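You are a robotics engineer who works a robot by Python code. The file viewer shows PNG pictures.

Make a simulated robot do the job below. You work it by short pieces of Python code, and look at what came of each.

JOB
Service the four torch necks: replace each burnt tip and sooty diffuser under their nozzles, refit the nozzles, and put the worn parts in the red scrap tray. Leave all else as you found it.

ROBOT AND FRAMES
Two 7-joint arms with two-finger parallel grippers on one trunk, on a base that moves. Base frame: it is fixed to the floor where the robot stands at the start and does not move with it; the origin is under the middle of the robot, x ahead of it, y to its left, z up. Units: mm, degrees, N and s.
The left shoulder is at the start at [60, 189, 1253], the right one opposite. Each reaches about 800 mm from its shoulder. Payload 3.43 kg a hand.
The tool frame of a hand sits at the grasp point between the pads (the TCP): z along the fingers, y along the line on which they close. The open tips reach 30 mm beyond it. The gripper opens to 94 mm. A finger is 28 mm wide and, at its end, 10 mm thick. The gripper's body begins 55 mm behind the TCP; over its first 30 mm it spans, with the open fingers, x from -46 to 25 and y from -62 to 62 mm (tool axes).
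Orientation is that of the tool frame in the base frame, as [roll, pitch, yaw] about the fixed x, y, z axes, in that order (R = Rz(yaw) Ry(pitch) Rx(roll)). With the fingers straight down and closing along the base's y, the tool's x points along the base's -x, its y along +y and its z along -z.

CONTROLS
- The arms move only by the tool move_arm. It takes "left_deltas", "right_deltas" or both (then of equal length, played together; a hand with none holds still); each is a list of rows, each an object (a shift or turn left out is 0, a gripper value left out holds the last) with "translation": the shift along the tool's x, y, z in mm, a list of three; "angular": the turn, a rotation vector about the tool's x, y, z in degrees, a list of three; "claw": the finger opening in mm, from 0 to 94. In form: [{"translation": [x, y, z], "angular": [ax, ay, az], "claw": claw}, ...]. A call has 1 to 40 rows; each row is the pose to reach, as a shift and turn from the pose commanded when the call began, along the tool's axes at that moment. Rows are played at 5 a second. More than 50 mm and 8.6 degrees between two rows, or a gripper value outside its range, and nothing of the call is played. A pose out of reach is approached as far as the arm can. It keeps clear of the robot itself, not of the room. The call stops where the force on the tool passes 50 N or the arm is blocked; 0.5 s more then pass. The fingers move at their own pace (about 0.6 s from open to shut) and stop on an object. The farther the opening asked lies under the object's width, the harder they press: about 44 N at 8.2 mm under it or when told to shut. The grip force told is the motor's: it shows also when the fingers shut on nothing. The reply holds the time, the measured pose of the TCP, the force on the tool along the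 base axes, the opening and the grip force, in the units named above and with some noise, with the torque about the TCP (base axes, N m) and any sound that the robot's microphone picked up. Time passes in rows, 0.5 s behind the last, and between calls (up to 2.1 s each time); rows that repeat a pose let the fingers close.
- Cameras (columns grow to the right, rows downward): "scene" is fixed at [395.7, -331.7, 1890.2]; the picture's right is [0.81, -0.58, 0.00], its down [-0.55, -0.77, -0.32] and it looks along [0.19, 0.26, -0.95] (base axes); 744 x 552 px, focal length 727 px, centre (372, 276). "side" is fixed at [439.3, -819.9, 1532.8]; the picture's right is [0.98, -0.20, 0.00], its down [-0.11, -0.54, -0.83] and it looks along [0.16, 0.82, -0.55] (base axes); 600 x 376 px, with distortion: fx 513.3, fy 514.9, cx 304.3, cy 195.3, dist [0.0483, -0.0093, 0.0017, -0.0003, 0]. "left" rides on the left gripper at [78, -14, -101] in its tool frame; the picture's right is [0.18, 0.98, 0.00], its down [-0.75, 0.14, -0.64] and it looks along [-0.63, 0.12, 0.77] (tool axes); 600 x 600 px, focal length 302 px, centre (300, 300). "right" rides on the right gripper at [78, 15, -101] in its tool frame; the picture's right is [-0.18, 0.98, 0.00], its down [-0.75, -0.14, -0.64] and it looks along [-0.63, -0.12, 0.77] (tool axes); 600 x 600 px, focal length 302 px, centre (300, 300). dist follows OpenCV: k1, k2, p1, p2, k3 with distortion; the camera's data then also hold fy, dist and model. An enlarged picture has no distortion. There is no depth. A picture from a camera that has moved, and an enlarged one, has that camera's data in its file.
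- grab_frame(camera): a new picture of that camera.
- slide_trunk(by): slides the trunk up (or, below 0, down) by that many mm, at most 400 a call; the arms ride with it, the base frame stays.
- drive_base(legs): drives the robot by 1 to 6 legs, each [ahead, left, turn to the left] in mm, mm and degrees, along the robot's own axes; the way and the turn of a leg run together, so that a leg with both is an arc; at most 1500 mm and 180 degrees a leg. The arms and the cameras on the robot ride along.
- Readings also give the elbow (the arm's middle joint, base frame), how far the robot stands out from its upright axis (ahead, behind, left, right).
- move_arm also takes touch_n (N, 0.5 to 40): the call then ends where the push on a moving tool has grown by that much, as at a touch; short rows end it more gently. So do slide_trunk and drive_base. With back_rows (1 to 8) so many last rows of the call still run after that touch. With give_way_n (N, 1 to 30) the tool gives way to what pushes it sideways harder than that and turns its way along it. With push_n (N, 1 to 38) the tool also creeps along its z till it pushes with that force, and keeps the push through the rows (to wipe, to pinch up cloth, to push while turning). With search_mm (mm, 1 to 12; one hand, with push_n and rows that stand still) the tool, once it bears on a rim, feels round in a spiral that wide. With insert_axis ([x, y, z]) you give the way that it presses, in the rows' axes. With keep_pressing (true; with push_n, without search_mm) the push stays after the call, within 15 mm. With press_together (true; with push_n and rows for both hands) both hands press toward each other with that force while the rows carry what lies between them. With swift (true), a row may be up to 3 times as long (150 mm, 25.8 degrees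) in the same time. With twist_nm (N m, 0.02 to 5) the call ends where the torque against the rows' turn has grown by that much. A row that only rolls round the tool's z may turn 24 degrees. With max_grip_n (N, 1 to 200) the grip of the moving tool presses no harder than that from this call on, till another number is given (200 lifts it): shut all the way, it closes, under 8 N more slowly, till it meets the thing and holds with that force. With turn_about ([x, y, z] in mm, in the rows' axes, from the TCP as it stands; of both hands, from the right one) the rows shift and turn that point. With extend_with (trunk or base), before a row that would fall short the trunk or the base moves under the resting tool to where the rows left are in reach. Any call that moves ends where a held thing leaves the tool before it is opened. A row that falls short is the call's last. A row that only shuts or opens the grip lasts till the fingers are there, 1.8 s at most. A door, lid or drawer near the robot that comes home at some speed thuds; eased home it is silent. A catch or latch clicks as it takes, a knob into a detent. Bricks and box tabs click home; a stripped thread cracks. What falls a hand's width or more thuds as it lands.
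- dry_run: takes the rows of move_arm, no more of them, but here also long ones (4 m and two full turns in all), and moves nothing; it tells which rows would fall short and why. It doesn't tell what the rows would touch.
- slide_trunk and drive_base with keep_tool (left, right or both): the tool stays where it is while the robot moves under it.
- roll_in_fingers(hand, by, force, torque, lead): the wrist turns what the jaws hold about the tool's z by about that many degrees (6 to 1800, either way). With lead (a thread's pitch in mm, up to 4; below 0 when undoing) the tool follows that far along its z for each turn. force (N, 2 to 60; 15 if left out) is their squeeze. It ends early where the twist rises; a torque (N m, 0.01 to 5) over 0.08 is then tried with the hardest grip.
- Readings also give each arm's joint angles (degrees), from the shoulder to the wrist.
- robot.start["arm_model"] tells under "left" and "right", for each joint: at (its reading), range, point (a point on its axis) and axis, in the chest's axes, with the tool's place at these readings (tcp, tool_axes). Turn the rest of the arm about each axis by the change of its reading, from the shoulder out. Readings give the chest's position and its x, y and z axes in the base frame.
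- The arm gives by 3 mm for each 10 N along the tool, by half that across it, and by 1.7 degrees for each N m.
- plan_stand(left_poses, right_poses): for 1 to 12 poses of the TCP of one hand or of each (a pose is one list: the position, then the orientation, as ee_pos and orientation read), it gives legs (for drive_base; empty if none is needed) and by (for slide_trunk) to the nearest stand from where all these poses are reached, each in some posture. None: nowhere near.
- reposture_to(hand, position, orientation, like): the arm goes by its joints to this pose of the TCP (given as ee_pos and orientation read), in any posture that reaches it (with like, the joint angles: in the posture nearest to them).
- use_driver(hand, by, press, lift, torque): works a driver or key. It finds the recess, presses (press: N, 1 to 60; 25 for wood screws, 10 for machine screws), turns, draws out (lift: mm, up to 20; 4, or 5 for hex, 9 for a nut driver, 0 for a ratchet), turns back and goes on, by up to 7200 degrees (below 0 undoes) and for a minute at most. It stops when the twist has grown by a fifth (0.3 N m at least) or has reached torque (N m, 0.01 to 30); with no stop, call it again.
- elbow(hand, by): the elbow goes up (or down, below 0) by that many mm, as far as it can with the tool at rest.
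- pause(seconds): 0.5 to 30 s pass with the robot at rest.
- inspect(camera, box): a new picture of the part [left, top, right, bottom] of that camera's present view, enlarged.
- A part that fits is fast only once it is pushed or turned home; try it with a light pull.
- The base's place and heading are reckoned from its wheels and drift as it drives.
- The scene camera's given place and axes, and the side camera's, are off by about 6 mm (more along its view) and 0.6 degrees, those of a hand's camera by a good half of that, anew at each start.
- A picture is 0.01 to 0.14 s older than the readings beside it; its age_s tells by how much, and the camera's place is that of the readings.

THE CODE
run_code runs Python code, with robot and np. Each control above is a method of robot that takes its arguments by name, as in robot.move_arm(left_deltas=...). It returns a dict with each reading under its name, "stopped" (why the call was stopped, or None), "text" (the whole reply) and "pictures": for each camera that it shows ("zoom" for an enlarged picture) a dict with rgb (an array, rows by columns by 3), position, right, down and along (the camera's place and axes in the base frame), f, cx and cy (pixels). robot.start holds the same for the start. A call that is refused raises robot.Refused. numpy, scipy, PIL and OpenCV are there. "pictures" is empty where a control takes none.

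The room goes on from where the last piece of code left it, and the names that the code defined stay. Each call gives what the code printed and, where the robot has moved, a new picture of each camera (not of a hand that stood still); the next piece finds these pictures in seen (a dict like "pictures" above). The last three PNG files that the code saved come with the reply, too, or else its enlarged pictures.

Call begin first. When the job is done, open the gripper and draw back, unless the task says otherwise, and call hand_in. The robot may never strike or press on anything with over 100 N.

Request:
begin()

```text
The code runs in /workdir/runs/start0.
clock: 0.0
left_ee_pos: [402.6, 101.3, 1132.2]
left_orientation: [-180.0, -0.2, 180.0]
left_contact_force: [-1.0, -1.2, -0.2]
left_wrist_torque: [-0.02, 0.02, 0.01]
left_width: 94.0
left_grasp_force: 0.1
left_joint angles: [-14.3, 15.0, 15.9, 109.7, 0.0, 39.5, 14.3]
left_elbow: [210.2, 150.9, 1525.6]
right_ee_pos: [353.9, -214.1, 1186.2]
right_orientation: [179.9, 0.0, 179.9]
right_contact_force: [0.4, -0.4, -0.5]
right_wrist_torque: [-0.01, -0.01, 0.0]
right_width: 94.0
right_grasp_force: 0.1
right_joint angles: [5.0, -1.1, 17.4, 117.6, 0.1, 46.1, -5.0]
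right_elbow: [135.6, -195.2, 1551.7]
trunk travel left (down, up): [-825.0, 165.0]
robot x, y, heading: [-3.1, 0.6, 0.1]
stands out: [451.0, 230.0, 268.0, 276.0]
chest position: [0.9, -1.7, 1253.6]
chest axes: [[1.0, 0.0, -0.0011], [0.0, 1.0, 0.0003], [0.0011, -0.0003, 1.0]]
at 0 s; pictures: scene, right, left, side
```

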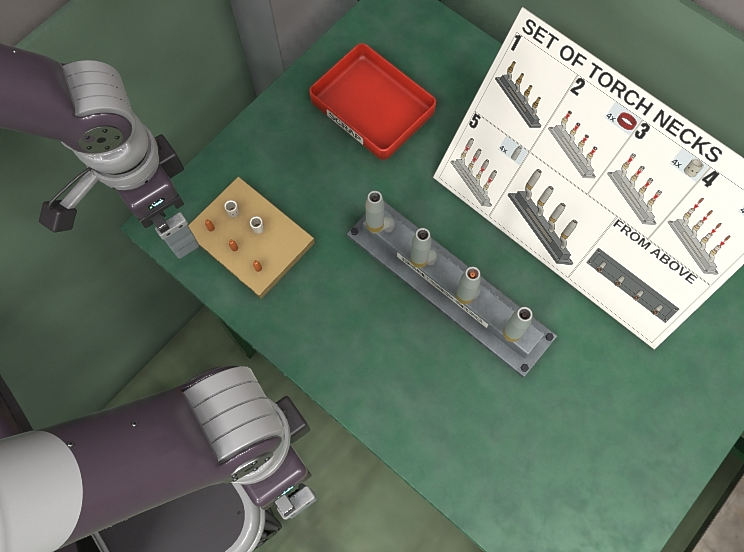

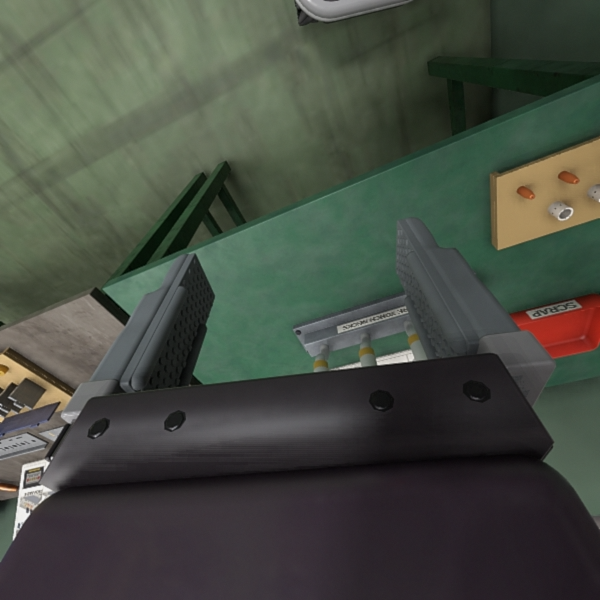

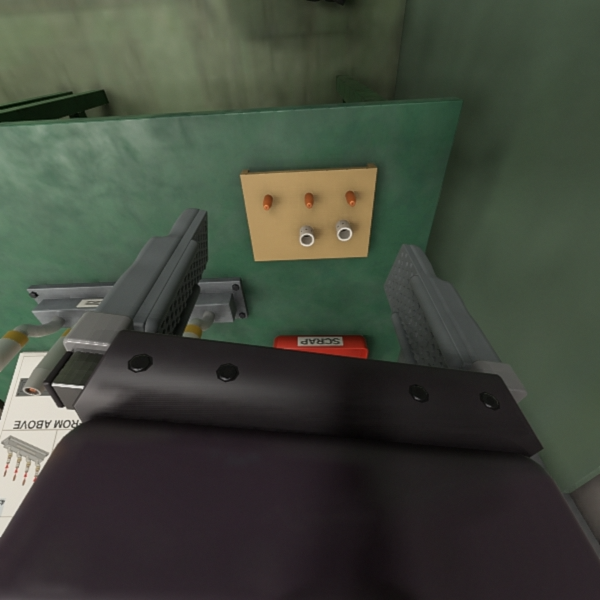

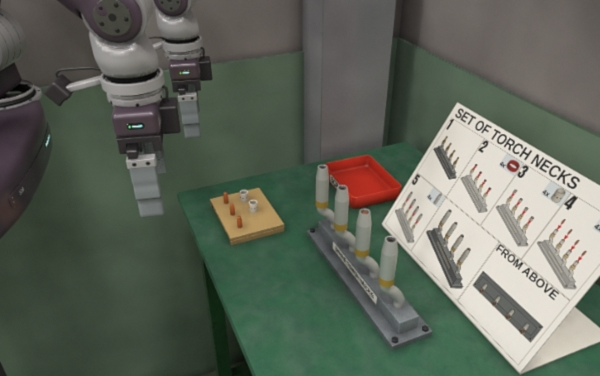

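```python
from PIL import Image
import cv2
def save(p,name):
    Image.fromarray(np.array(p['rgb']).astype(np.uint8)).save(name)
r=robot.inspect(camera='scene',box=[430,0,744,350]); save(r['pictures']['zoom'],'a.png'); print(r['text'])
r=robot.inspect(camera='scene',box=[340,170,570,385]); save(r['pictures']['zoom'],'b.png')
r=robot.inspect(camera='scene',box=[180,165,325,305]); save(r['pictures']['zoom'],'c.png')
print(robot.start.keys())
print(robot.start['arm_model'])
```

```text
1.58 times; it has an f, cx and cy of its own
dict_keys(['stopped', 'text', 'clock', 'left_ee_pos', 'left_orientation', 'left_contact_force', 'left_wrist_torque', 'left_width', 'left_grasp_force', 'left_joint angles', 'left_elbow', 'right_ee_pos', 'right_orientation', 'right_contact_force', 'right_wrist_torque', 'right_width', 'right_grasp_force', 'right_joint angles', 'right_elbow', 'trunk travel left (down, up)', 'robot x, y, heading', 'stands out', 'chest position', 'chest axes', 'pictures', 'arm_model'])
{'left': {'at': [-14.34, 15.01, 15.88, 109.66, 0.0, 39.46, 14.33], 'range': [[-129.0, 129.0], [-18.0, 155.0], [-26.0, 95.0], [2.0, 147.0], [-164.0, 164.0], [-115.0, 55.0], [-172.0, 172.0]], 'point': [[58.7, 189.2, -99.6], [58.6, 189.2, 0.4], [98.2, 179.1, 153.8], [205.9, 151.5, 272.4], [285.2, 131.3, 227.7], [398.6, 102.3, 85.8], [398.7, 102.3, 15.8]], 'axis': [[-0.0011, 0.0003, 1.0], [0.2477, 0.9688, 0.0], [0.2477, 0.9688, 0.0], [0.2477, 0.9688, 0.0], [-0.6166, 0.1576, 0.7713], [0.2477, 0.9688, 0.0], [-0.0011, 0.0003, 1.0]], 'slides': [False, False, False, False, False, False, False], 'tcp': [398.8, 102.2, -119.2], 'tool_axes': [[-1.0, 0.0001, -0.0011], [0.0002, 1.0, -0.0003], [0.0011, -0.0003, -1.0]]}, 'right': {'at': [4.96, -1.11, 17.38, 117.59, 0.05, 46.13, -5.02], 'range': [[-129.0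, 129.0], [-18.0, 155.0], [-26.0, 95.0], [2.0, 147.0], [-164.0, 164.0], [-115.0, 55.0], [-172.0, 172.0]], 'point': [[58.7, -188.5, -99.5], [58.6, -188.5, 0.5], [55.3, -188.1, 159.3], [132.6, -194.8, 302.0], [218.8, -202.3, 267.2], [351.1, -213.8, 139.9], [351.2, -213.8, 69.9]], 'axis': [[0.0011, -0.0003, -1.0], [0.0864, 0.9963, -0.0002], [0.0864, 0.9963, -0.0002], [0.0864, 0.9963, -0.0002], [0.7192, -0.0625, -0.692], [0.087, 0.9962, 0.0005], [0.0014, 0.0004, -1.0]], 'slides': [False, False, False, False, False, False, False], 'tcp': [351.4, -213.7, -65.1], 'tool_axes': [[-1.0, -0.0005, -0.0014], [-0.0005, 1.0, 0.0004], [0.0014, 0.0004, -1.0]]}}
at 0 s; pictures: a.png, b.png, c.png
```

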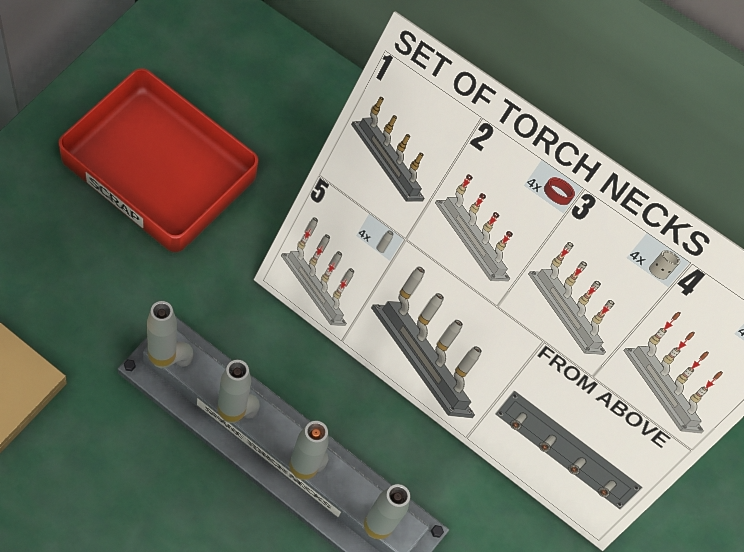

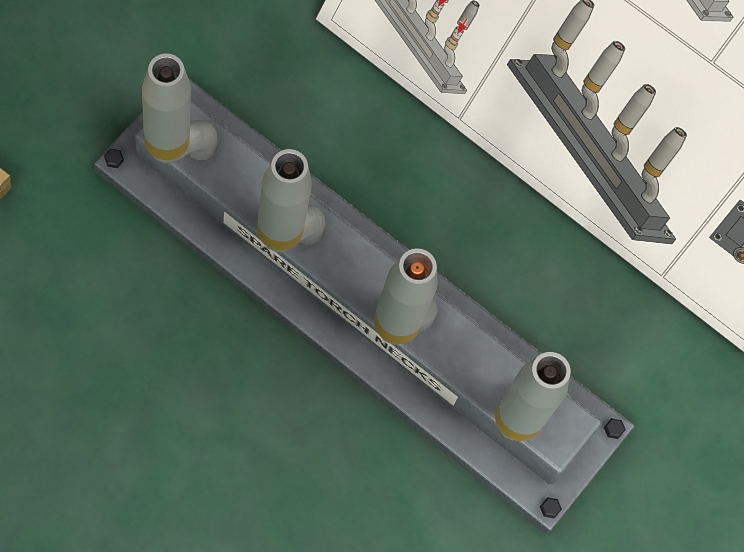

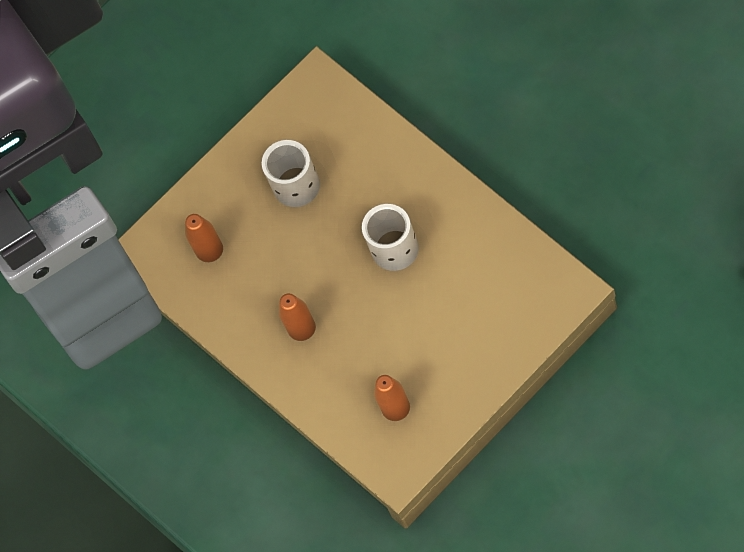

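```python
r=robot.inspect(camera='scene',box=[545,70,665,190]); save(r['pictures']['zoom'],'a.png'); print(r['text'])
r=robot.inspect(camera='scene',box=[600,140,744,280]); save(r['pictures']['zoom'],'b.png')
r=robot.inspect(camera='scene',box=[440,40,580,220]); save(r['pictures']['zoom'],'c.png')
```

```text
4.60 times; it has an f, cx and cy of its own
at 0 s; pictures: a.png, b.png, c.png
```

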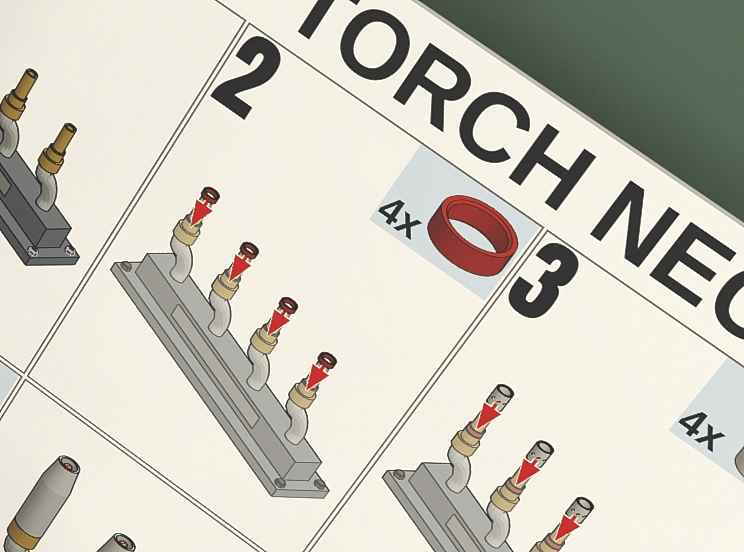

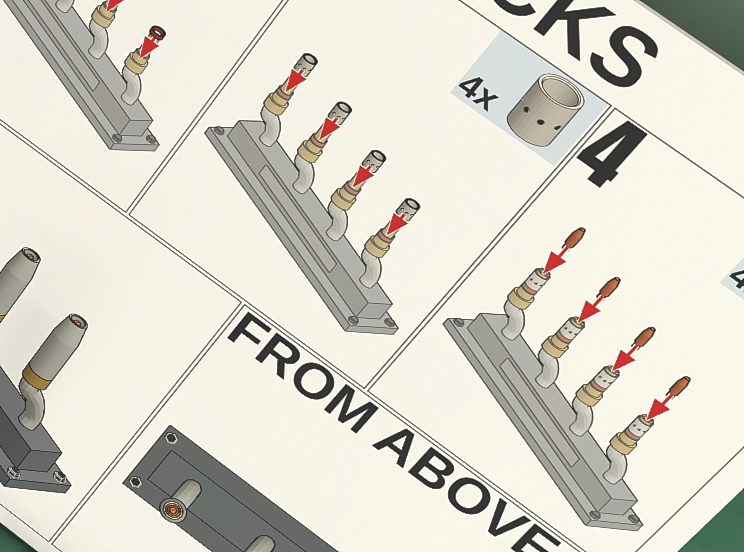

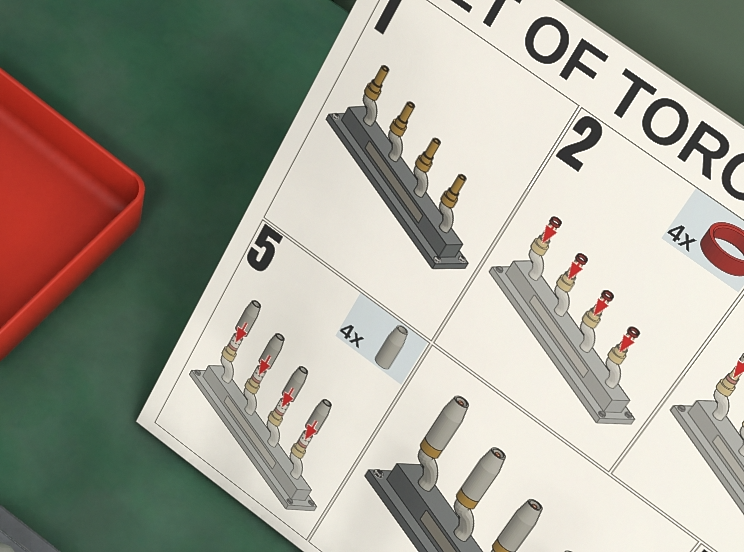

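```python
r=robot.inspect(camera='side',box=[290,150,450,350]); save(r['pictures']['zoom'],'a.png'); print(r['text'])
r=robot.inspect(camera='side',box=[200,175,300,250]); save(r['pictures']['zoom'],'b.png')
r=robot.inspect(camera='side',box=[380,95,600,375]); save(r['pictures']['zoom'],'c.png')
print({k:v for k,v in r['pictures']['zoom'].items() if k!='rgb'})
```

```text
1.90 times; it has an f, cx and cy of its own
{'position': array([ 439.3, -819.9, 1532.8]), 'right': array([ 0.9806, -0.196 ,  0.    ]), 'down': array([-0.1087, -0.5437, -0.8322]), 'along': array([ 0.1631,  0.8161, -0.5544]), 'f': 696.5, 'cx': 179.8, 'cy': 135.4, 'age_s': 0.025}
at 0 s; pictures: a.png, b.png, c.png
```

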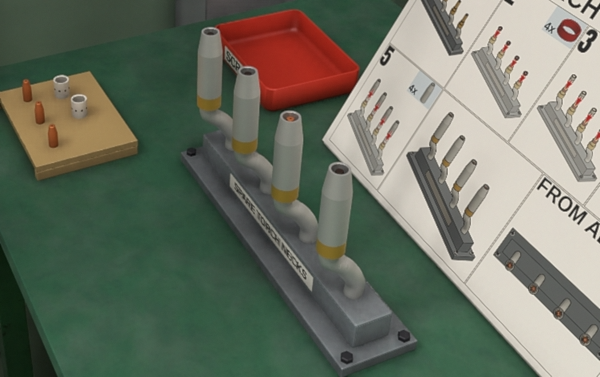

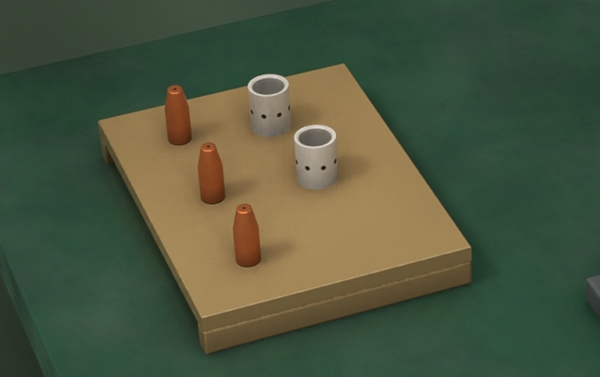

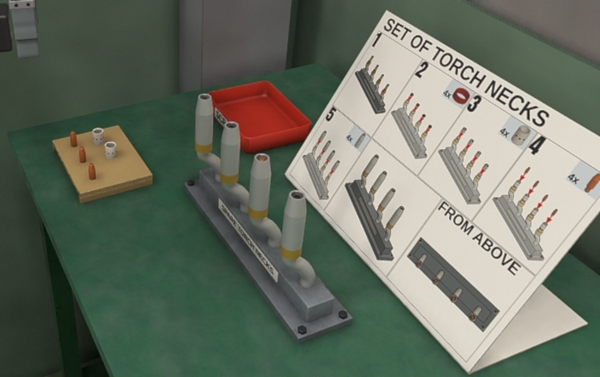

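```python
def cam(p): return {k:(np.array(v,float) if k!='model' else v) for k,v in p.items() if k!='rgb'}
def ray(c,u,v):
    if 'dist' in c and c['dist'] is not None and np.any(c['dist']):
        K=np.array([[c['f'],0,c['cx']],[0,c.get('fy',c['f']),c['cy']],[0,0,1]],float)
        x,y=cv2.undistortPoints(np.array([[[u,v]]],float),K,np.array(c['dist'],float))[0,0]
    else:
        x=(u-c['cx'])/c['f']; y=(v-c['cy'])/c['f']
    d=c['along']+x*c['right']+y*c['down']
    return c['position'],d/np.linalg.norm(d)
def tri(*obs):
    A=np.zeros((3,3));b=np.zeros(3);rs=[]
    for c,u,v in obs:
        o,d=ray(c,u,v);M=np.eye(3)-np.outer(d,d);A+=M;b+=M@o;rs.append((o,M))
    p=np.linalg.solve(A,b)
    return p,[round(float(np.linalg.norm(M@(p-o))),2) for o,M in rs]
def onz(c,u,v,z):
    o,d=ray(c,u,v);return o+d*(z-o[2])/d[2]
def proj(c,P):
    q=np.array(P,float)-c['position'];z=q@c['along']
    return np.array([c['cx']+c['f']*(q@c['right'])/z,c['cy']+c['f']*(q@c['down'])/z])
np.set_printoptions(precision=2,suppress=True)
Z={}
def zoom(camera,box,name):
    r=robot.inspect(camera=camera,box=[int(b) for b in box]);p=r['pictures']['zoom'];save(p,name+'.png');Z[name]=cam(p);Z[name+'_rgb']=np.array(p['rgb']);return p
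zoom('scene',[340,170,570,385],'a')
zoom('side',[290,155,450,350],'b')
zoom('side',[570,195,600,225],'c')
print(Z['a'],Z['b'])
```

```text
{'position': array([ 395.7, -331.7, 1890.2]), 'right': array([ 0.81, -0.58,  0.  ]), 'down': array([-0.55, -0.77, -0.32]), 'along': array([ 0.19,  0.26, -0.95]), 'f': array(1867.3), 'cx': array(158.9), 'cy': array(272.1), 'age_s': array(0.03)} {'position': array([ 439.3, -819.9, 1532.8]), 'right': array([ 0.98, -0.2 ,  0.  ]), 'down': array([-0.11, -0.54, -0.83]), 'along': array([ 0.16,  0.82, -0.55]), 'f': array(999.1), 'cx': array(172.5), 'cy': array(78.1), 'age_s': array(0.03)}
at 0 s; pictures: a.png, b.png, c.png
```

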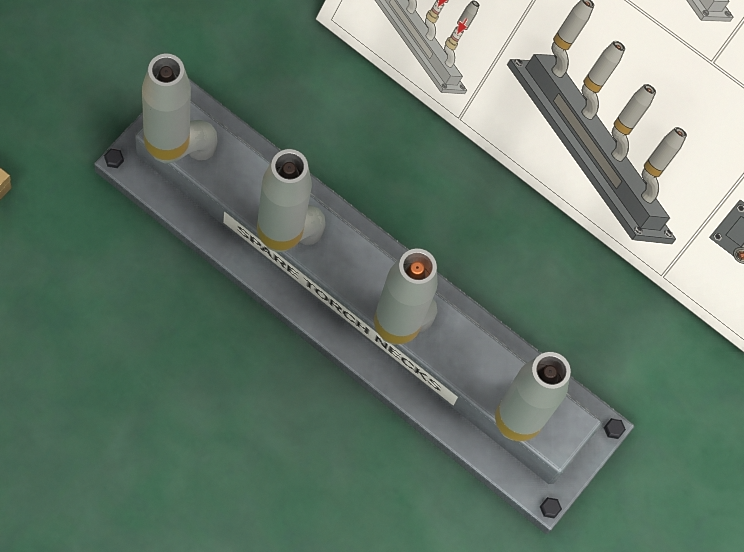

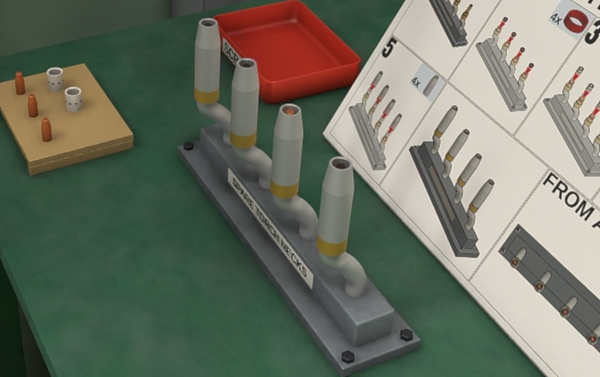

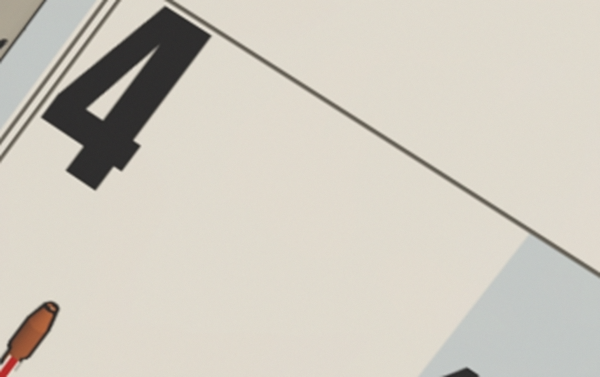

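```python
A=Z['a'];B=Z['b']
for n,(a,b) in enumerate([((166,70),(208,22)),((289,165),(246,63)),((417,266),(288,109)),((551,370),(340,163))]):
    print('top',n,tri((A,*a),(B,*b)))
for n,(a,b) in enumerate([((114,158),(188,146)),((551,508),(348,356)),((615,428),(406,334))]):
    print('bolt',n,tri((A,*a),(B,*b)))
zoom('scene',[180,165,325,305],'c');zoom('side',[200,175,300,250],'d')
C=Z['c'];D=Z['d']
for n,(a,b) in enumerate([((193,221),(175,89)),((288,301),(208,146)),((384,382),(244,208)),((287,161),(268,84)),((387,224),(315,135)),((317,47),(344,64)),((614,289),(471,247)),((402,514),(201,318))]):
    print('sp',n,tri((C,*a),(D,*b)))
S=cam(robot.start['pictures']['scene']);SD=cam(robot.start['pictures']['side'])
print(SD)
zoom('side',[560,195,600,235],'e')
```

```text
top 0 (array([ 629.24,  -19.78, 1048.28]), [4.53, 4.53])
top 1 (array([ 647.55,  -95.33, 1047.41]), [3.69, 3.69])
top 2 (array([ 664.34, -172.59, 1048.79]), [2.6, 2.6])
top 3 (array([ 683.2 , -249.51, 1048.6 ]), [2.39, 2.39])
bolt 0 (array([619.07,  17.16, 873.25]), [4.6, 4.6])
bolt 1 (array([ 691.57, -293.33,  876.1 ]), [2.54, 2.54])
bolt 2 (array([ 749.32, -279.27,  874.94]), [2.15, 2.15])
sp 0 (array([447.79, 145.6 , 906.58]), [6.06, 6.06])
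sp 1 (array([458.91,  97.79, 907.07]), [5.59, 5.59])
sp 2 (array([470.13,  50.82, 906.43]), [5.29, 5.29])
sp 3 (array([489.05, 147.69, 902.55]), [5.67, 5.67])
sp 4 (array([505.33, 104.44, 902.01]), [5.32, 5.32])
sp 5 (array([526.97, 193.08, 879.42]), [6.18, 6.18])
sp 6 (array([562.81,  41.79, 879.3 ]), [5.12, 5.12])
sp 7 (array([448.43,  13.22, 881.72]), [4.46, 4.46])
{'position': array([ 439.3, -819.9, 1532.8]), 'right': array([ 0.98, -0.2 ,  0.  ]), 'down': array([-0.11, -0.54, -0.83]), 'along': array([ 0.16,  0.82, -0.55]), 'f': array(513.3), 'cx': array(304.3), 'cy': array(195.3), 'fy': array(514.9), 'dist': array([ 0.05, -0.01,  0.  , -0.  ,  0.  ]), 'model': 'radial', 'age_s': array(0.03)}
at 0 s; pictures: c.png, d.png, e.png
```

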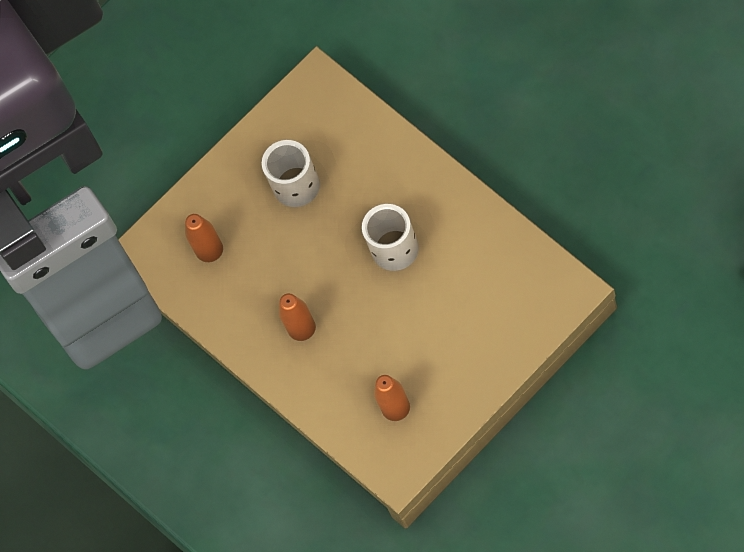

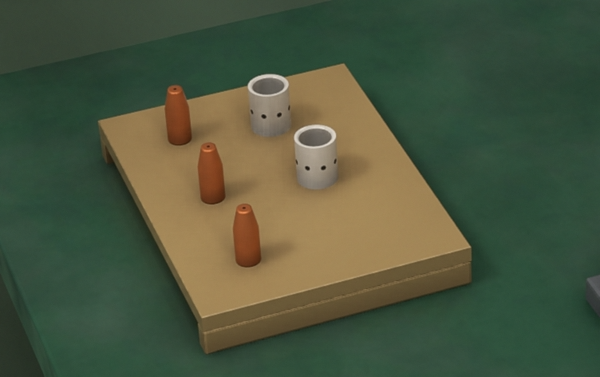

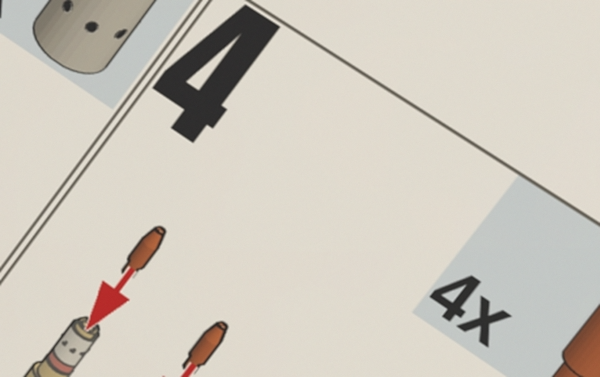

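```python
from scipy.spatial.transform import Rotation as Rot
ST={'r':robot.start}
def Rm(o): return Rot.from_euler('xyz',o,degrees=True).as_matrix()
def pose(h,r=None):
    r=r or ST['r'];return np.array(r[h+'_ee_pos'],float),Rm(r[h+'_orientation'])
def down(yaw): # fingers down; yaw 0 = start orientation
    return Rot.from_euler('z',yaw,degrees=True).as_matrix()@np.diag([-1.,1,-1])
def eul(R): return Rot.from_matrix(R).as_euler('xyz',degrees=True)
def rows_to(h,p,R=None,claw=None,step=30,astep=7,hold=0,base=None):
    p0,R0=base if base is not None else pose(h)
    if R is None:R=R0
    t=R0.T@(np.array(p,float)-p0);w=Rot.from_matrix(R0.T@R).as_rotvec(degrees=True)
    n=max(1,int(np.ceil(max(np.linalg.norm(t)/step,np.linalg.norm(w)/astep))))
    rows=[]
    for i in list(range(1,n+1))+[n]*hold:
        d={'translation':(t*i/n).tolist(),'angular':(w*i/n).tolist()}
        if claw is not None:d['claw']=float(claw)
        rows.append(d)
    return rows
def show(h,r=None):
    r=r or ST['r']
    print(h,'t',r['clock'],'p',r[h+'_ee_pos'],'o',r[h+'_orientation'],'F',r[h+'_contact_force'],'T',r[h+'_wrist_torque'],'w',r[h+'_width'],'g',r[h+'_grasp_force'],'stop',r['stopped'])
for h,p,yaw in [('left',[683,-250,1040],0),('left',[629,-20,1040],0),('right',[683,-250,1040],0),('right',[629,-20,1040],0),('right',[448,146,915],0),('right',[720,200,950],0),('left',[720,200,950],0)]:
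    r=robot.dry_run(**{h+'_deltas':rows_to(h,p,down(yaw),step=45)})
    print(h,p,r['text'])
for uv in [(362,43),(437,101),(384,153),(310,92)]: print(onz(S,*uv,895))
for uv in [(434,177),(655,347),(122,228),(480,548)]: print(onz(S,*uv,860))
print(tri((S,523,7),(SD,457,103)),tri((S,434,177),(SD,382,224)),tri((S,655,347),(SD,521,373)),tri((S,122,228),(SD,177,195)))
```

```text
left [683, -250, 1040] left hand would fall short: row 5, 6, 7, 8, 9, 10, 11 (row 5: joint 6 at its end (1 is at the shoulder); short by 18.0 mm and 0.0 degrees; no clear posture reaches the last pose from here; it does with the base 212.0 mm ahead and -212.0 to the left; with extend_with the robot looks for a place from which the rows are in reach)
left [629, -20, 1040] left hand would fall short: row 5, 6, 7 (row 5: joint 6 at its end (1 is at the shoulder); short by 5.0 mm and 0.0 degrees; no clear posture reaches the last pose from here; it does with the base 100.0 mm ahead and 0.0 to the left; it does with the tool turned by [0.0, -30.0, 0.0] degrees about the base axes; with extend_with the robot looks for a place from which the rows are in reach)
right [683, -250, 1040] right hand would fall short: row 7, 8, 9 (row 7: joint 6 at its end (1 is at the shoulder); short by 37.0 mm and 0.0 degrees; no clear posture reaches the last pose from here; it does with the base 100.0 mm ahead and 0.0 to the left; it does with the tool turned by [0.0, -30.0, 0.0] degrees about the base axes; with extend_with the robot looks for a place from which the rows are in reach)
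right [629, -20, 1040] right hand would fall short: row 8, 9 (row 8: joint 6 at its end (1 is at the shoulder); short by 37.0 mm and 0.0 degrees; no clear posture reaches the last pose from here; it does with the base 100.0 mm ahead and 0.0 to the left; it does with the tool turned by [11.0, -11.0, 0.0] degrees about the base axes; with extend_with the robot looks for a place from which the rows are in reach)
right [448, 146, 915] right hand would fall short: row 7, 8, 9, 10, 11 (row 7: the arm would meet the other arm; short by 18.0 mm and 0.0 degrees; no clear posture reaches the last pose from here; it does with the base -71.0 mm ahead and 71.0 to the left and the trunk moved by -150.0; with extend_with the robot looks for a place from which the rows are in reach)
right [720, 200, 950] right hand would fall short: row 8, 9, 10, 11, 12, 13, 14 (row 8: joint 6 at its end (1 is at the shoulder); short by 12.0 mm and 0.0 degrees; no clear posture reaches the last pose from here; it does with the base 212.0 mm ahead and 212.0 to the left; with extend_with the robot looks for a place from which the rows are in reach)
left [720, 200, 950] left hand would fall short: row 7, 8, 9 (row 7: joint 6 at its end (1 is at the shoulder); short by 42.0 mm and 0.0 degrees; no clear posture reaches the last pose from here; it does with the base 200.0 mm ahead and 0.0 to the left; with extend_with the robot looks for a place from which the rows are in reach)
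[809.19 270.37 895.  ]
[842.27 114.07 895.  ]
[721.08  88.92 895.  ]
[689.67 243.99 895.  ]
[771.33  24.05 860.  ]
[ 866.06 -378.92  860.  ]
[332.37 234.01 860.  ]
[ 490.99 -444.65  860.  ]
(array([ 922.85,   61.77, 1113.2 ]), [3.95, 3.95]) (array([775.1 ,  22.97, 862.51]), [4.46, 4.46]) (array([ 866.6 , -379.13,  861.44]), [1.13, 1.13]) (array([337.3 , 236.46, 856.22]), [5.18, 5.18])
at 0 s; pictures: scene, side
```

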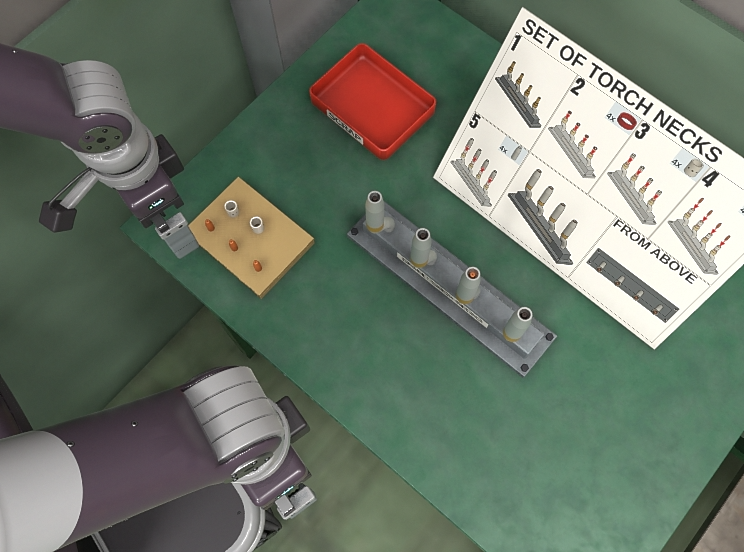

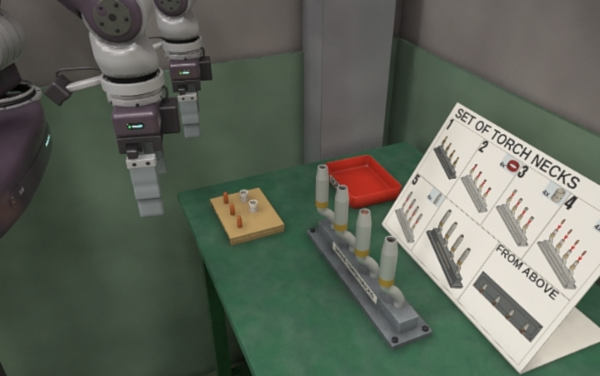

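```python
R0=cam(robot.start['pictures']['right']);L0=cam(robot.start['pictures']['left'])
for z in (100,200,300,400):
    print(z,onz(S,268,530,z),onz(R0,305,22,z),onz(R0,410,3,z))
print(onz(R0,222,163,0),onz(R0,430,62,0),onz(L0,105,92,0))
zoom('scene',[0,380,330,552],'a')
zoom('right',[200,0,600,300],'b')
zoom('side',[0,0,300,376],'c')
```

```text
100 [ 185.83 -209.36  100.  ] [ 222.51 -175.22  100.  ] [238.26 122.15 100.  ]
200 [ 197.55 -216.2   200.  ] [ 227.05 -177.38  200.  ] [241.47  94.97 200.  ]
300 [ 209.28 -223.03  300.  ] [ 231.58 -179.54  300.  ] [244.68  67.78 300.  ]
400 [ 221.   -229.86  400.  ] [ 236.12 -181.7   400.  ] [247.89  40.6  400.  ]
[ 568.45 -574.6     0.  ] [392.61 221.57   0.  ] [ 557.36 -540.72    0.  ]
at 0 s; pictures: a.png, b.png, c.png
```

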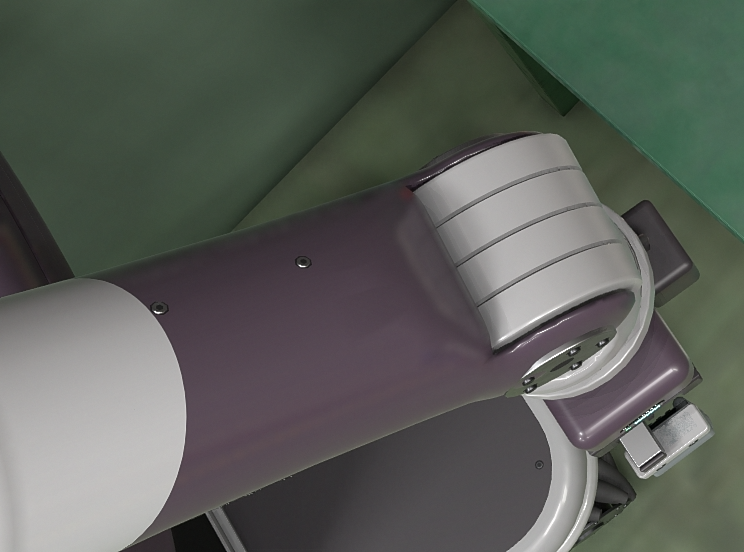

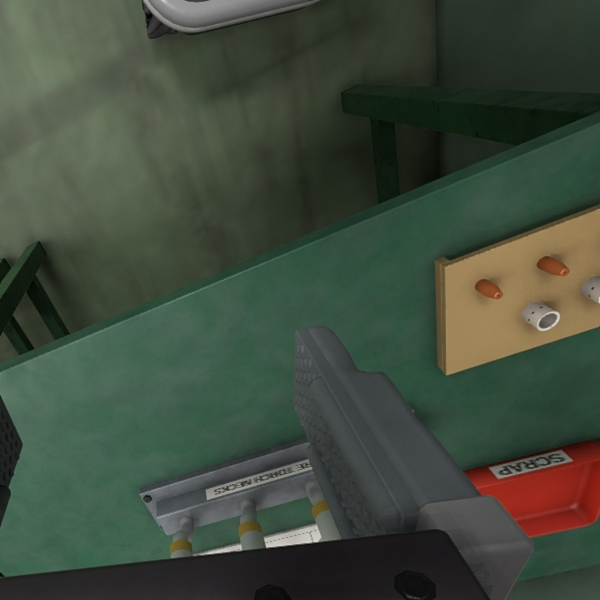

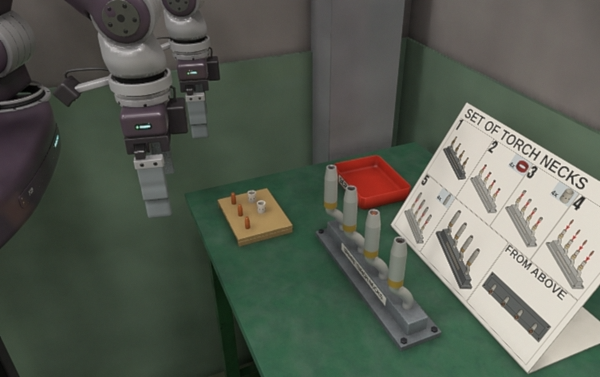

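```python
r=robot.drive_base(legs=[[40,-318,0],[0,0,13.2],[100,0,0]]);ST['r']=r;print(r['text'])
```

```text
clock: 4.4
left_ee_pos: [504.7, -100.4, 1132.1]
left_orientation: [180.0, -0.2, -166.3]
left_contact_force: [0.2, -0.2, 0.2]
left_wrist_torque: [-0.02, -0.01, -0.01]
left_width: 94.0
left_grasp_force: 0.1
left_joint angles: [-14.3, 14.8, 15.9, 109.8, 0.0, 39.5, 14.3]
left_elbow: [305.5, -95.2, 1523.5]
right_ee_pos: [533.9, -419.2, 1186.7]
right_orientation: [180.0, -0.2, -166.3]
right_contact_force: [0.9, -0.1, 0.2]
right_wrist_torque: [0.0, 0.02, -0.01]
right_width: 94.0
right_grasp_force: 0.1
right_joint angles: [5.0, -1.3, 17.4, 117.7, 0.1, 46.2, -5.1]
right_elbow: [316.6, -449.5, 1552.9]
trunk travel left (down, up): [-825.0, 165.0]
robot x, y, heading: [141.4, -293.4, 13.6]
stands out: [450.0, 263.0, 268.0, 276.0]
chest position: [142.3, -292.9, 1252.5]
chest axes: [[0.9719, 0.2356, -0.0008], [-0.2356, 0.9719, 0.0002], [0.0008, -0.0001, 1.0]]
at 4 s; pictures: scene, right, left, side
```

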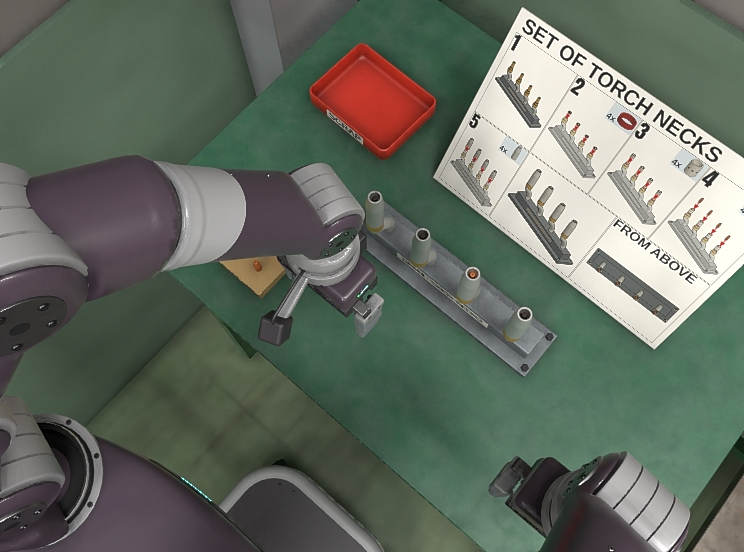

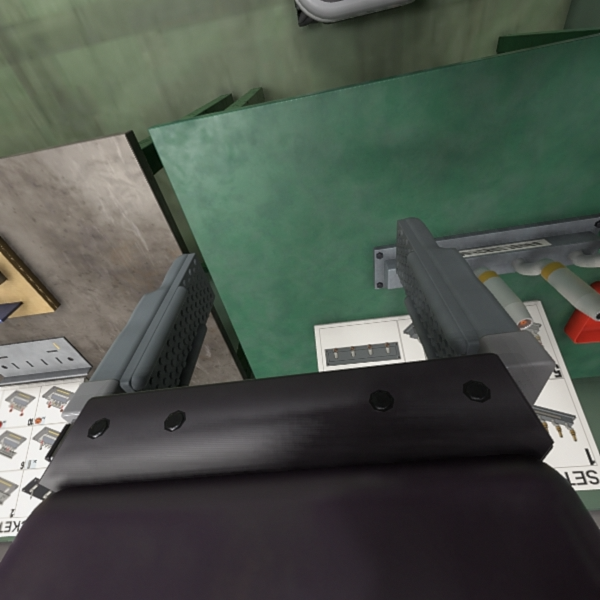

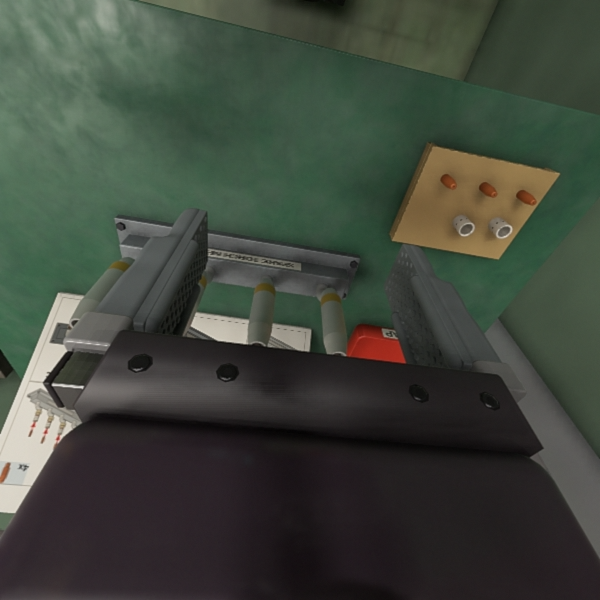

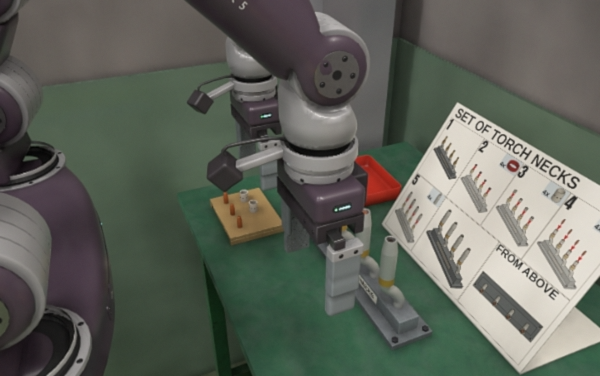

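```python
r=robot.drive_base(legs=[[80,0,0]]);ST['r']=r;print(r['text'])
for h,p,yaw in [('left',[683,-250,1000],13),('left',[683,-250,1130],13),('left',[629,-20,1000],13),('left',[629,-20,1130],13),('left',[448,146,915],13),('left',[745,150,950],13),('right',[629,-20,1040],13)]:
    r=robot.dry_run(**{h+'_deltas':rows_to(h,p,down(yaw),step=45)})
    print(h,p,r['text'])
```

```text
clock: 6.1
left_ee_pos: [585.5, -81.5, 1132.7]
left_orientation: [180.0, -0.2, -166.4]
left_contact_force: [-1.2, 0.0, 0.5]
left_wrist_torque: [-0.02, 0.01, 0.02]
left_width: 94.0
left_grasp_force: 0.2
left_joint angles: [-14.3, 14.8, 15.9, 109.9, 0.0, 39.5, 14.4]
left_elbow: [386.6, -77.6, 1520.8]
right_ee_pos: [614.9, -399.7, 1186.6]
right_orientation: [180.0, -0.2, -166.4]
right_contact_force: [0.0, -1.2, 0.4]
right_wrist_torque: [0.0, -0.01, -0.02]
right_width: 94.0
right_grasp_force: 0.1
right_joint angles: [5.0, -1.3, 17.4, 117.8, 0.1, 46.2, -5.1]
right_elbow: [398.8, -432.7, 1553.8]
trunk travel left (down, up): [-825.0, 165.0]
robot x, y, heading: [220.4, -272.9, 13.8]
stands out: [450.0, 264.0, 268.0, 276.0]
chest position: [221.1, -274.2, 1252.5]
chest axes: [[0.9723, 0.2337, -0.0011], [-0.2337, 0.9723, 0.0003], [0.0011, 0.0, 1.0]]
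left [683, -250, 1000] every row is in reach
left [683, -250, 1130] every row is in reach
left [629, -20, 1000] every row is in reach
left [629, -20, 1130] every row is in reach
left [448, 146, 915] every row is in reach
left [745, 150, 950] every row is in reach
right [629, -20, 1040] right hand would fall short: row 7, 8, 9, 10 (row 7: the arm would meet the other arm; short by 26.0 mm and 0.0 degrees; no clear posture reaches the last pose from here; it does with the base -71.0 mm ahead and 71.0 to the left; it does with the tool turned by [16.0, 25.0, 0.0] degrees about the base axes; with extend_with the robot looks for a place from which the rows are in reach)
at 6 s; pictures: scene, right, left, side
```

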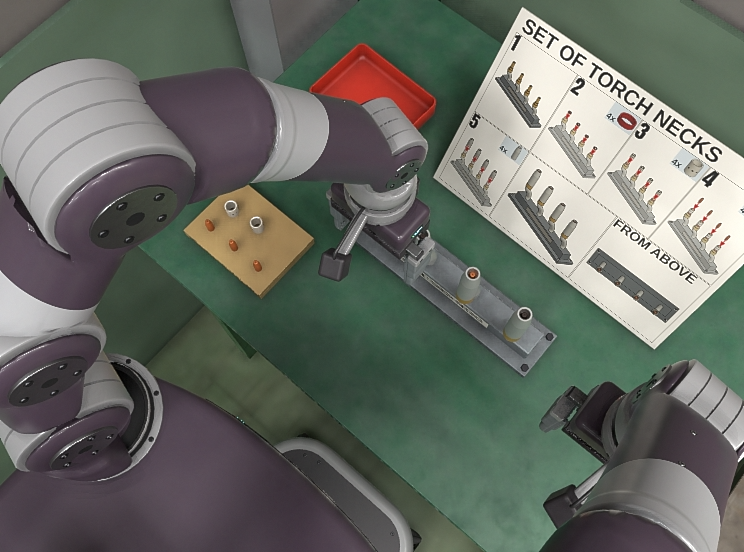

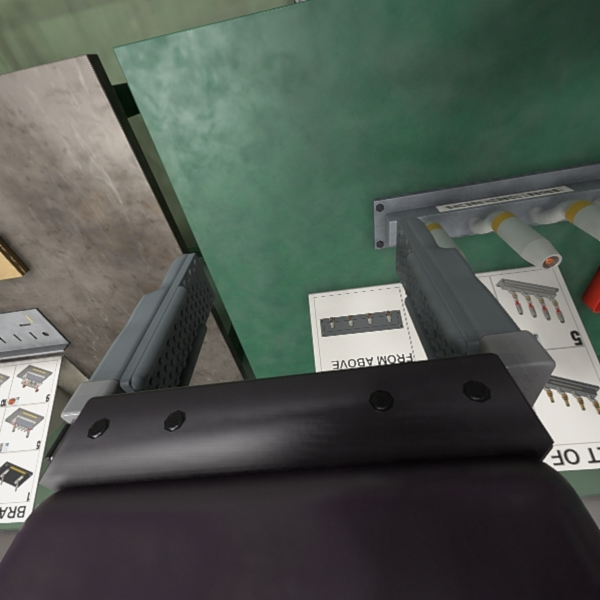

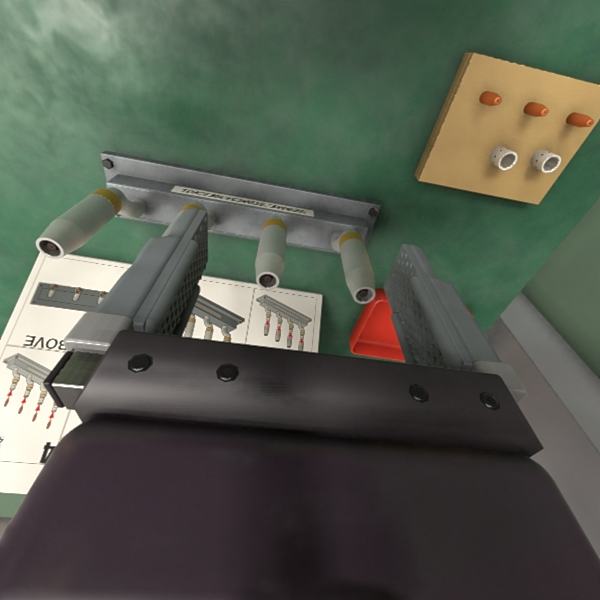

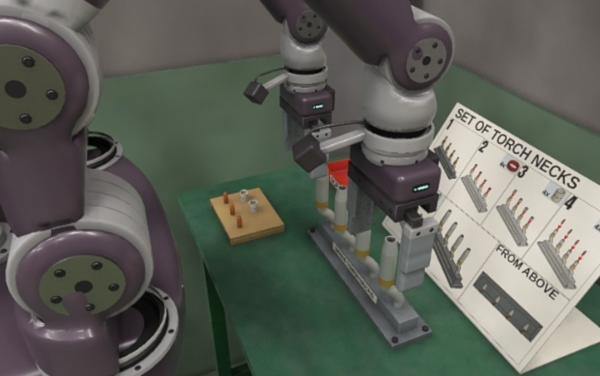

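```python
def mv(h,p,R=None,claw=None,step=30,astep=7,hold=1,quiet=False,**kw):
    rows=rows_to(h,p,R,claw,step,astep,hold)
    assert len(rows)<=40,len(rows)
    r=robot.move_arm(**{h+'_deltas':rows},**kw);ST['r']=r
    if not quiet or r['stopped']:show(h)
    return r
r=mv('right',[500,-520,1130],down(13.6))
print(r['text'])
for i in range(5):
    r=robot.pause(seconds=0.5);ST['r']=r;show('left');print(r['robot x, y, heading'],r['chest position'])
for i in range(3):
    r=robot.grab_frame(camera='left');print(r['text'],list(r.keys()));c=cam(r['pictures']['left']);print(c['position'],np.round(c['along'],4).tolist())
```

```text
right t 8.4 p [498.0, -520.3, 1129.9] o [180.0, -0.2, -166.4] F [0.7, -0.7, -0.2] T [-0.04, 0.0, 0.04] w 94.0 g 0.0 stop None
clock: 8.4
left_ee_pos: [585.8, -81.8, 1132.5]
left_orientation: [180.0, -0.2, -166.4]
left_contact_force: [0.0, -0.8, 0.3]
left_wrist_torque: [0.0, 0.02, 0.01]
left_width: 94.0
left_grasp_force: 0.2
left_joint angles: [-14.3, 15.3, 16.2, 109.7, 0.0, 38.9, 14.3]
left_elbow: [386.6, -78.9, 1524.9]
right_ee_pos: [498.0, -520.3, 1129.9]
right_orientation: [180.0, -0.2, -166.4]
right_contact_force: [0.7, -0.7, -0.2]
right_wrist_torque: [-0.04, 0.0, 0.04]
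right_width: 94.0
right_grasp_force: 0.0
right_joint angles: [36.7, -13.3, 26.3, 139.1, 0.1, 27.9, -36.8]
right_elbow: [352.9, -457.2, 1558.2]
right joints allow a turn about the tool's z of: [210.0, -130.0]
trunk travel left (down, up): [-825.0, 165.0]
robot x, y, heading: [220.1, -273.0, 13.8]
stands out: [451.0, 264.0, 268.0, 365.0]
chest position: [220.8, -274.4, 1256.0]
chest axes: [[0.9723, 0.2337, -0.0008], [-0.2337, 0.9723, 0.0005], [0.0009, -0.0003, 1.0]]
left t 8.9 p [585.8, -81.7, 1132.5] o [180.0, -0.2, -166.4] F [-0.4, 0.2, -0.5] T [0.01, -0.04, -0.01] w 94.0 g 0.1 stop None
[220.1, -273.0, 13.8] [220.8, -274.4, 1256.0]
left t 9.4 p [585.8, -81.7, 1132.5] o [180.0, -0.2, -166.4] F [0.1, -0.5, -0.7] T [0.03, -0.01, 0.03] w 94.0 g 0.0 stop None
[220.1, -273.0, 13.8] [220.8, -274.3, 1256.0]
left t 9.9 p [585.8, -81.7, 1132.5] o [180.0, -0.2, -166.4] F [-0.4, 0.8, -0.1] T [-0.02, -0.01, -0.02] w 94.0 g 0.0 stop None
[220.1, -273.0, 13.8] [220.8, -274.3, 1256.0]
left t 10.4 p [585.8, -81.7, 1132.5] o [180.0, -0.2, -166.4] F [-0.4, -0.8, 0.3] T [0.01, 0.03, 0.01] w 94.0 g 0.0 stop None
[220.1, -273.0, 13.8] [220.8, -274.3, 1256.0]
left t 11.0 p [585.8, -81.7, 1132.5] o [180.0, -0.2, -166.4] F [-0.3, 0.2, 0.7] T [0.03, 0.04, 0.02] w 94.0 g 0.0 stop None
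[220.1, -273.0, 13.8] [220.8, -274.3, 1256.0]
taken ['stopped', 'text', 'taken', 'pictures']
[ 513.9 -112.  1233.3] [0.5844, 0.2626, -0.7678]
taken ['stopped', 'text', 'taken', 'pictures']
[ 513.9 -112.  1233.3] [0.5844, 0.2626, -0.7678]
taken ['stopped', 'text', 'taken', 'pictures']
[ 513.9 -112.  1233.3] [0.5844, 0.2626, -0.7678]
at 11 s; pictures: scene, right, side
```

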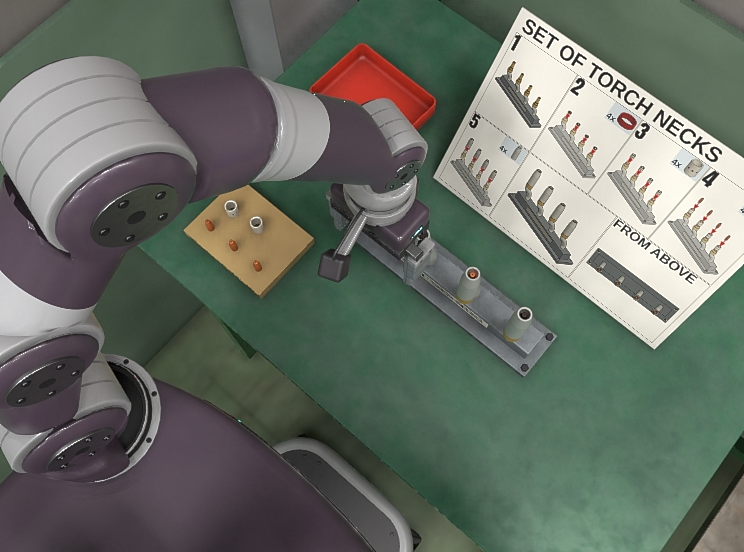

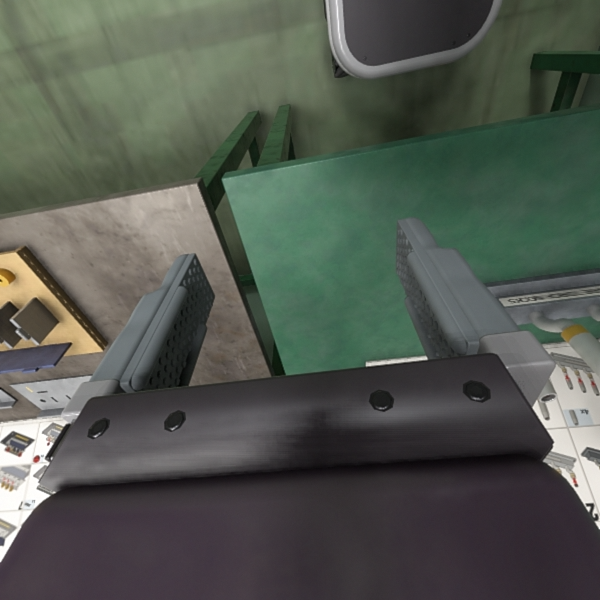

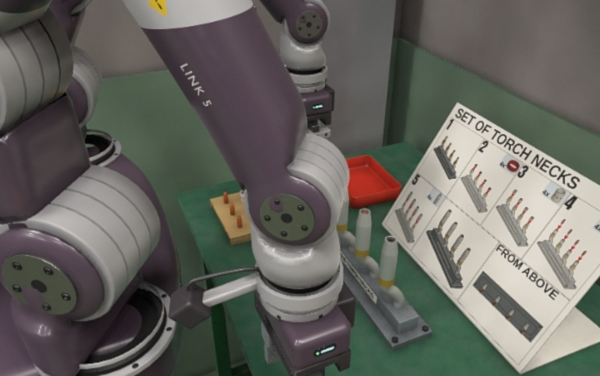

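```python
def go(h,p,R=None,claw=None,tol=0.25,n=2,quiet=False,**kw):
    if R is None:R=pose(h)[1]
    r=mv(h,p,R,claw,quiet=True,**kw)
    for i in range(n):
        if r['stopped']:break
        p0,R0=pose(h)
        e=np.linalg.norm(p0-np.array(p));a=np.linalg.norm(Rot.from_matrix(R0.T@R).as_rotvec(degrees=True))
        if e<tol and a<0.15:break
        if e>8:print('far off',e);break
        r=mv(h,p,R,None,quiet=True,hold=1)
    if not quiet:show(h)
    return r
NT=np.array([[629.2,-19.8,1048.3],[647.5,-95.3,1048.3],[664.3,-172.6,1048.3],[683.2,-249.5,1048.3]])
def frame(h='left'):
    p=robot.grab_frame(camera=h)['pictures'][h];return cam(p),np.array(p['rgb'])
def zoom_at(h,P,half,name,c=None):
    if c is None:c,_=frame(h)
    u,v=proj(c,P);u=int(np.clip(round(u),half,600-half));v=int(np.clip(round(v),half,600-half))
    return zoom(h,[u-half,v-half,u+half,v+half],name)
go('left',[647,-95,1100],down(13.2))
zoom_at('left',NT[1],60,'a')
print(Z['a'],proj(Z['a'],NT[1]))
```

```text
left t 14.0 p [647.0, -95.8, 1099.6] o [-179.8, -0.3, -166.5] F [0.4, 0.8, 0.2] T [0.01, 0.01, -0.03] w 94.0 g 0.0 stop None
{'position': array([ 575.2, -128.4, 1200.3]), 'right': array([-0.41,  0.91, -0.  ]), 'down': array([0.7 , 0.32, 0.64]), 'along': array([ 0.58,  0.26, -0.77]), 'f': array(1510.4), 'cx': array(295.), 'cy': array(625.), 'age_s': array(0.02)} [302.3  300.32]
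at 14 s; pictures: scene, left, side, a.png
```

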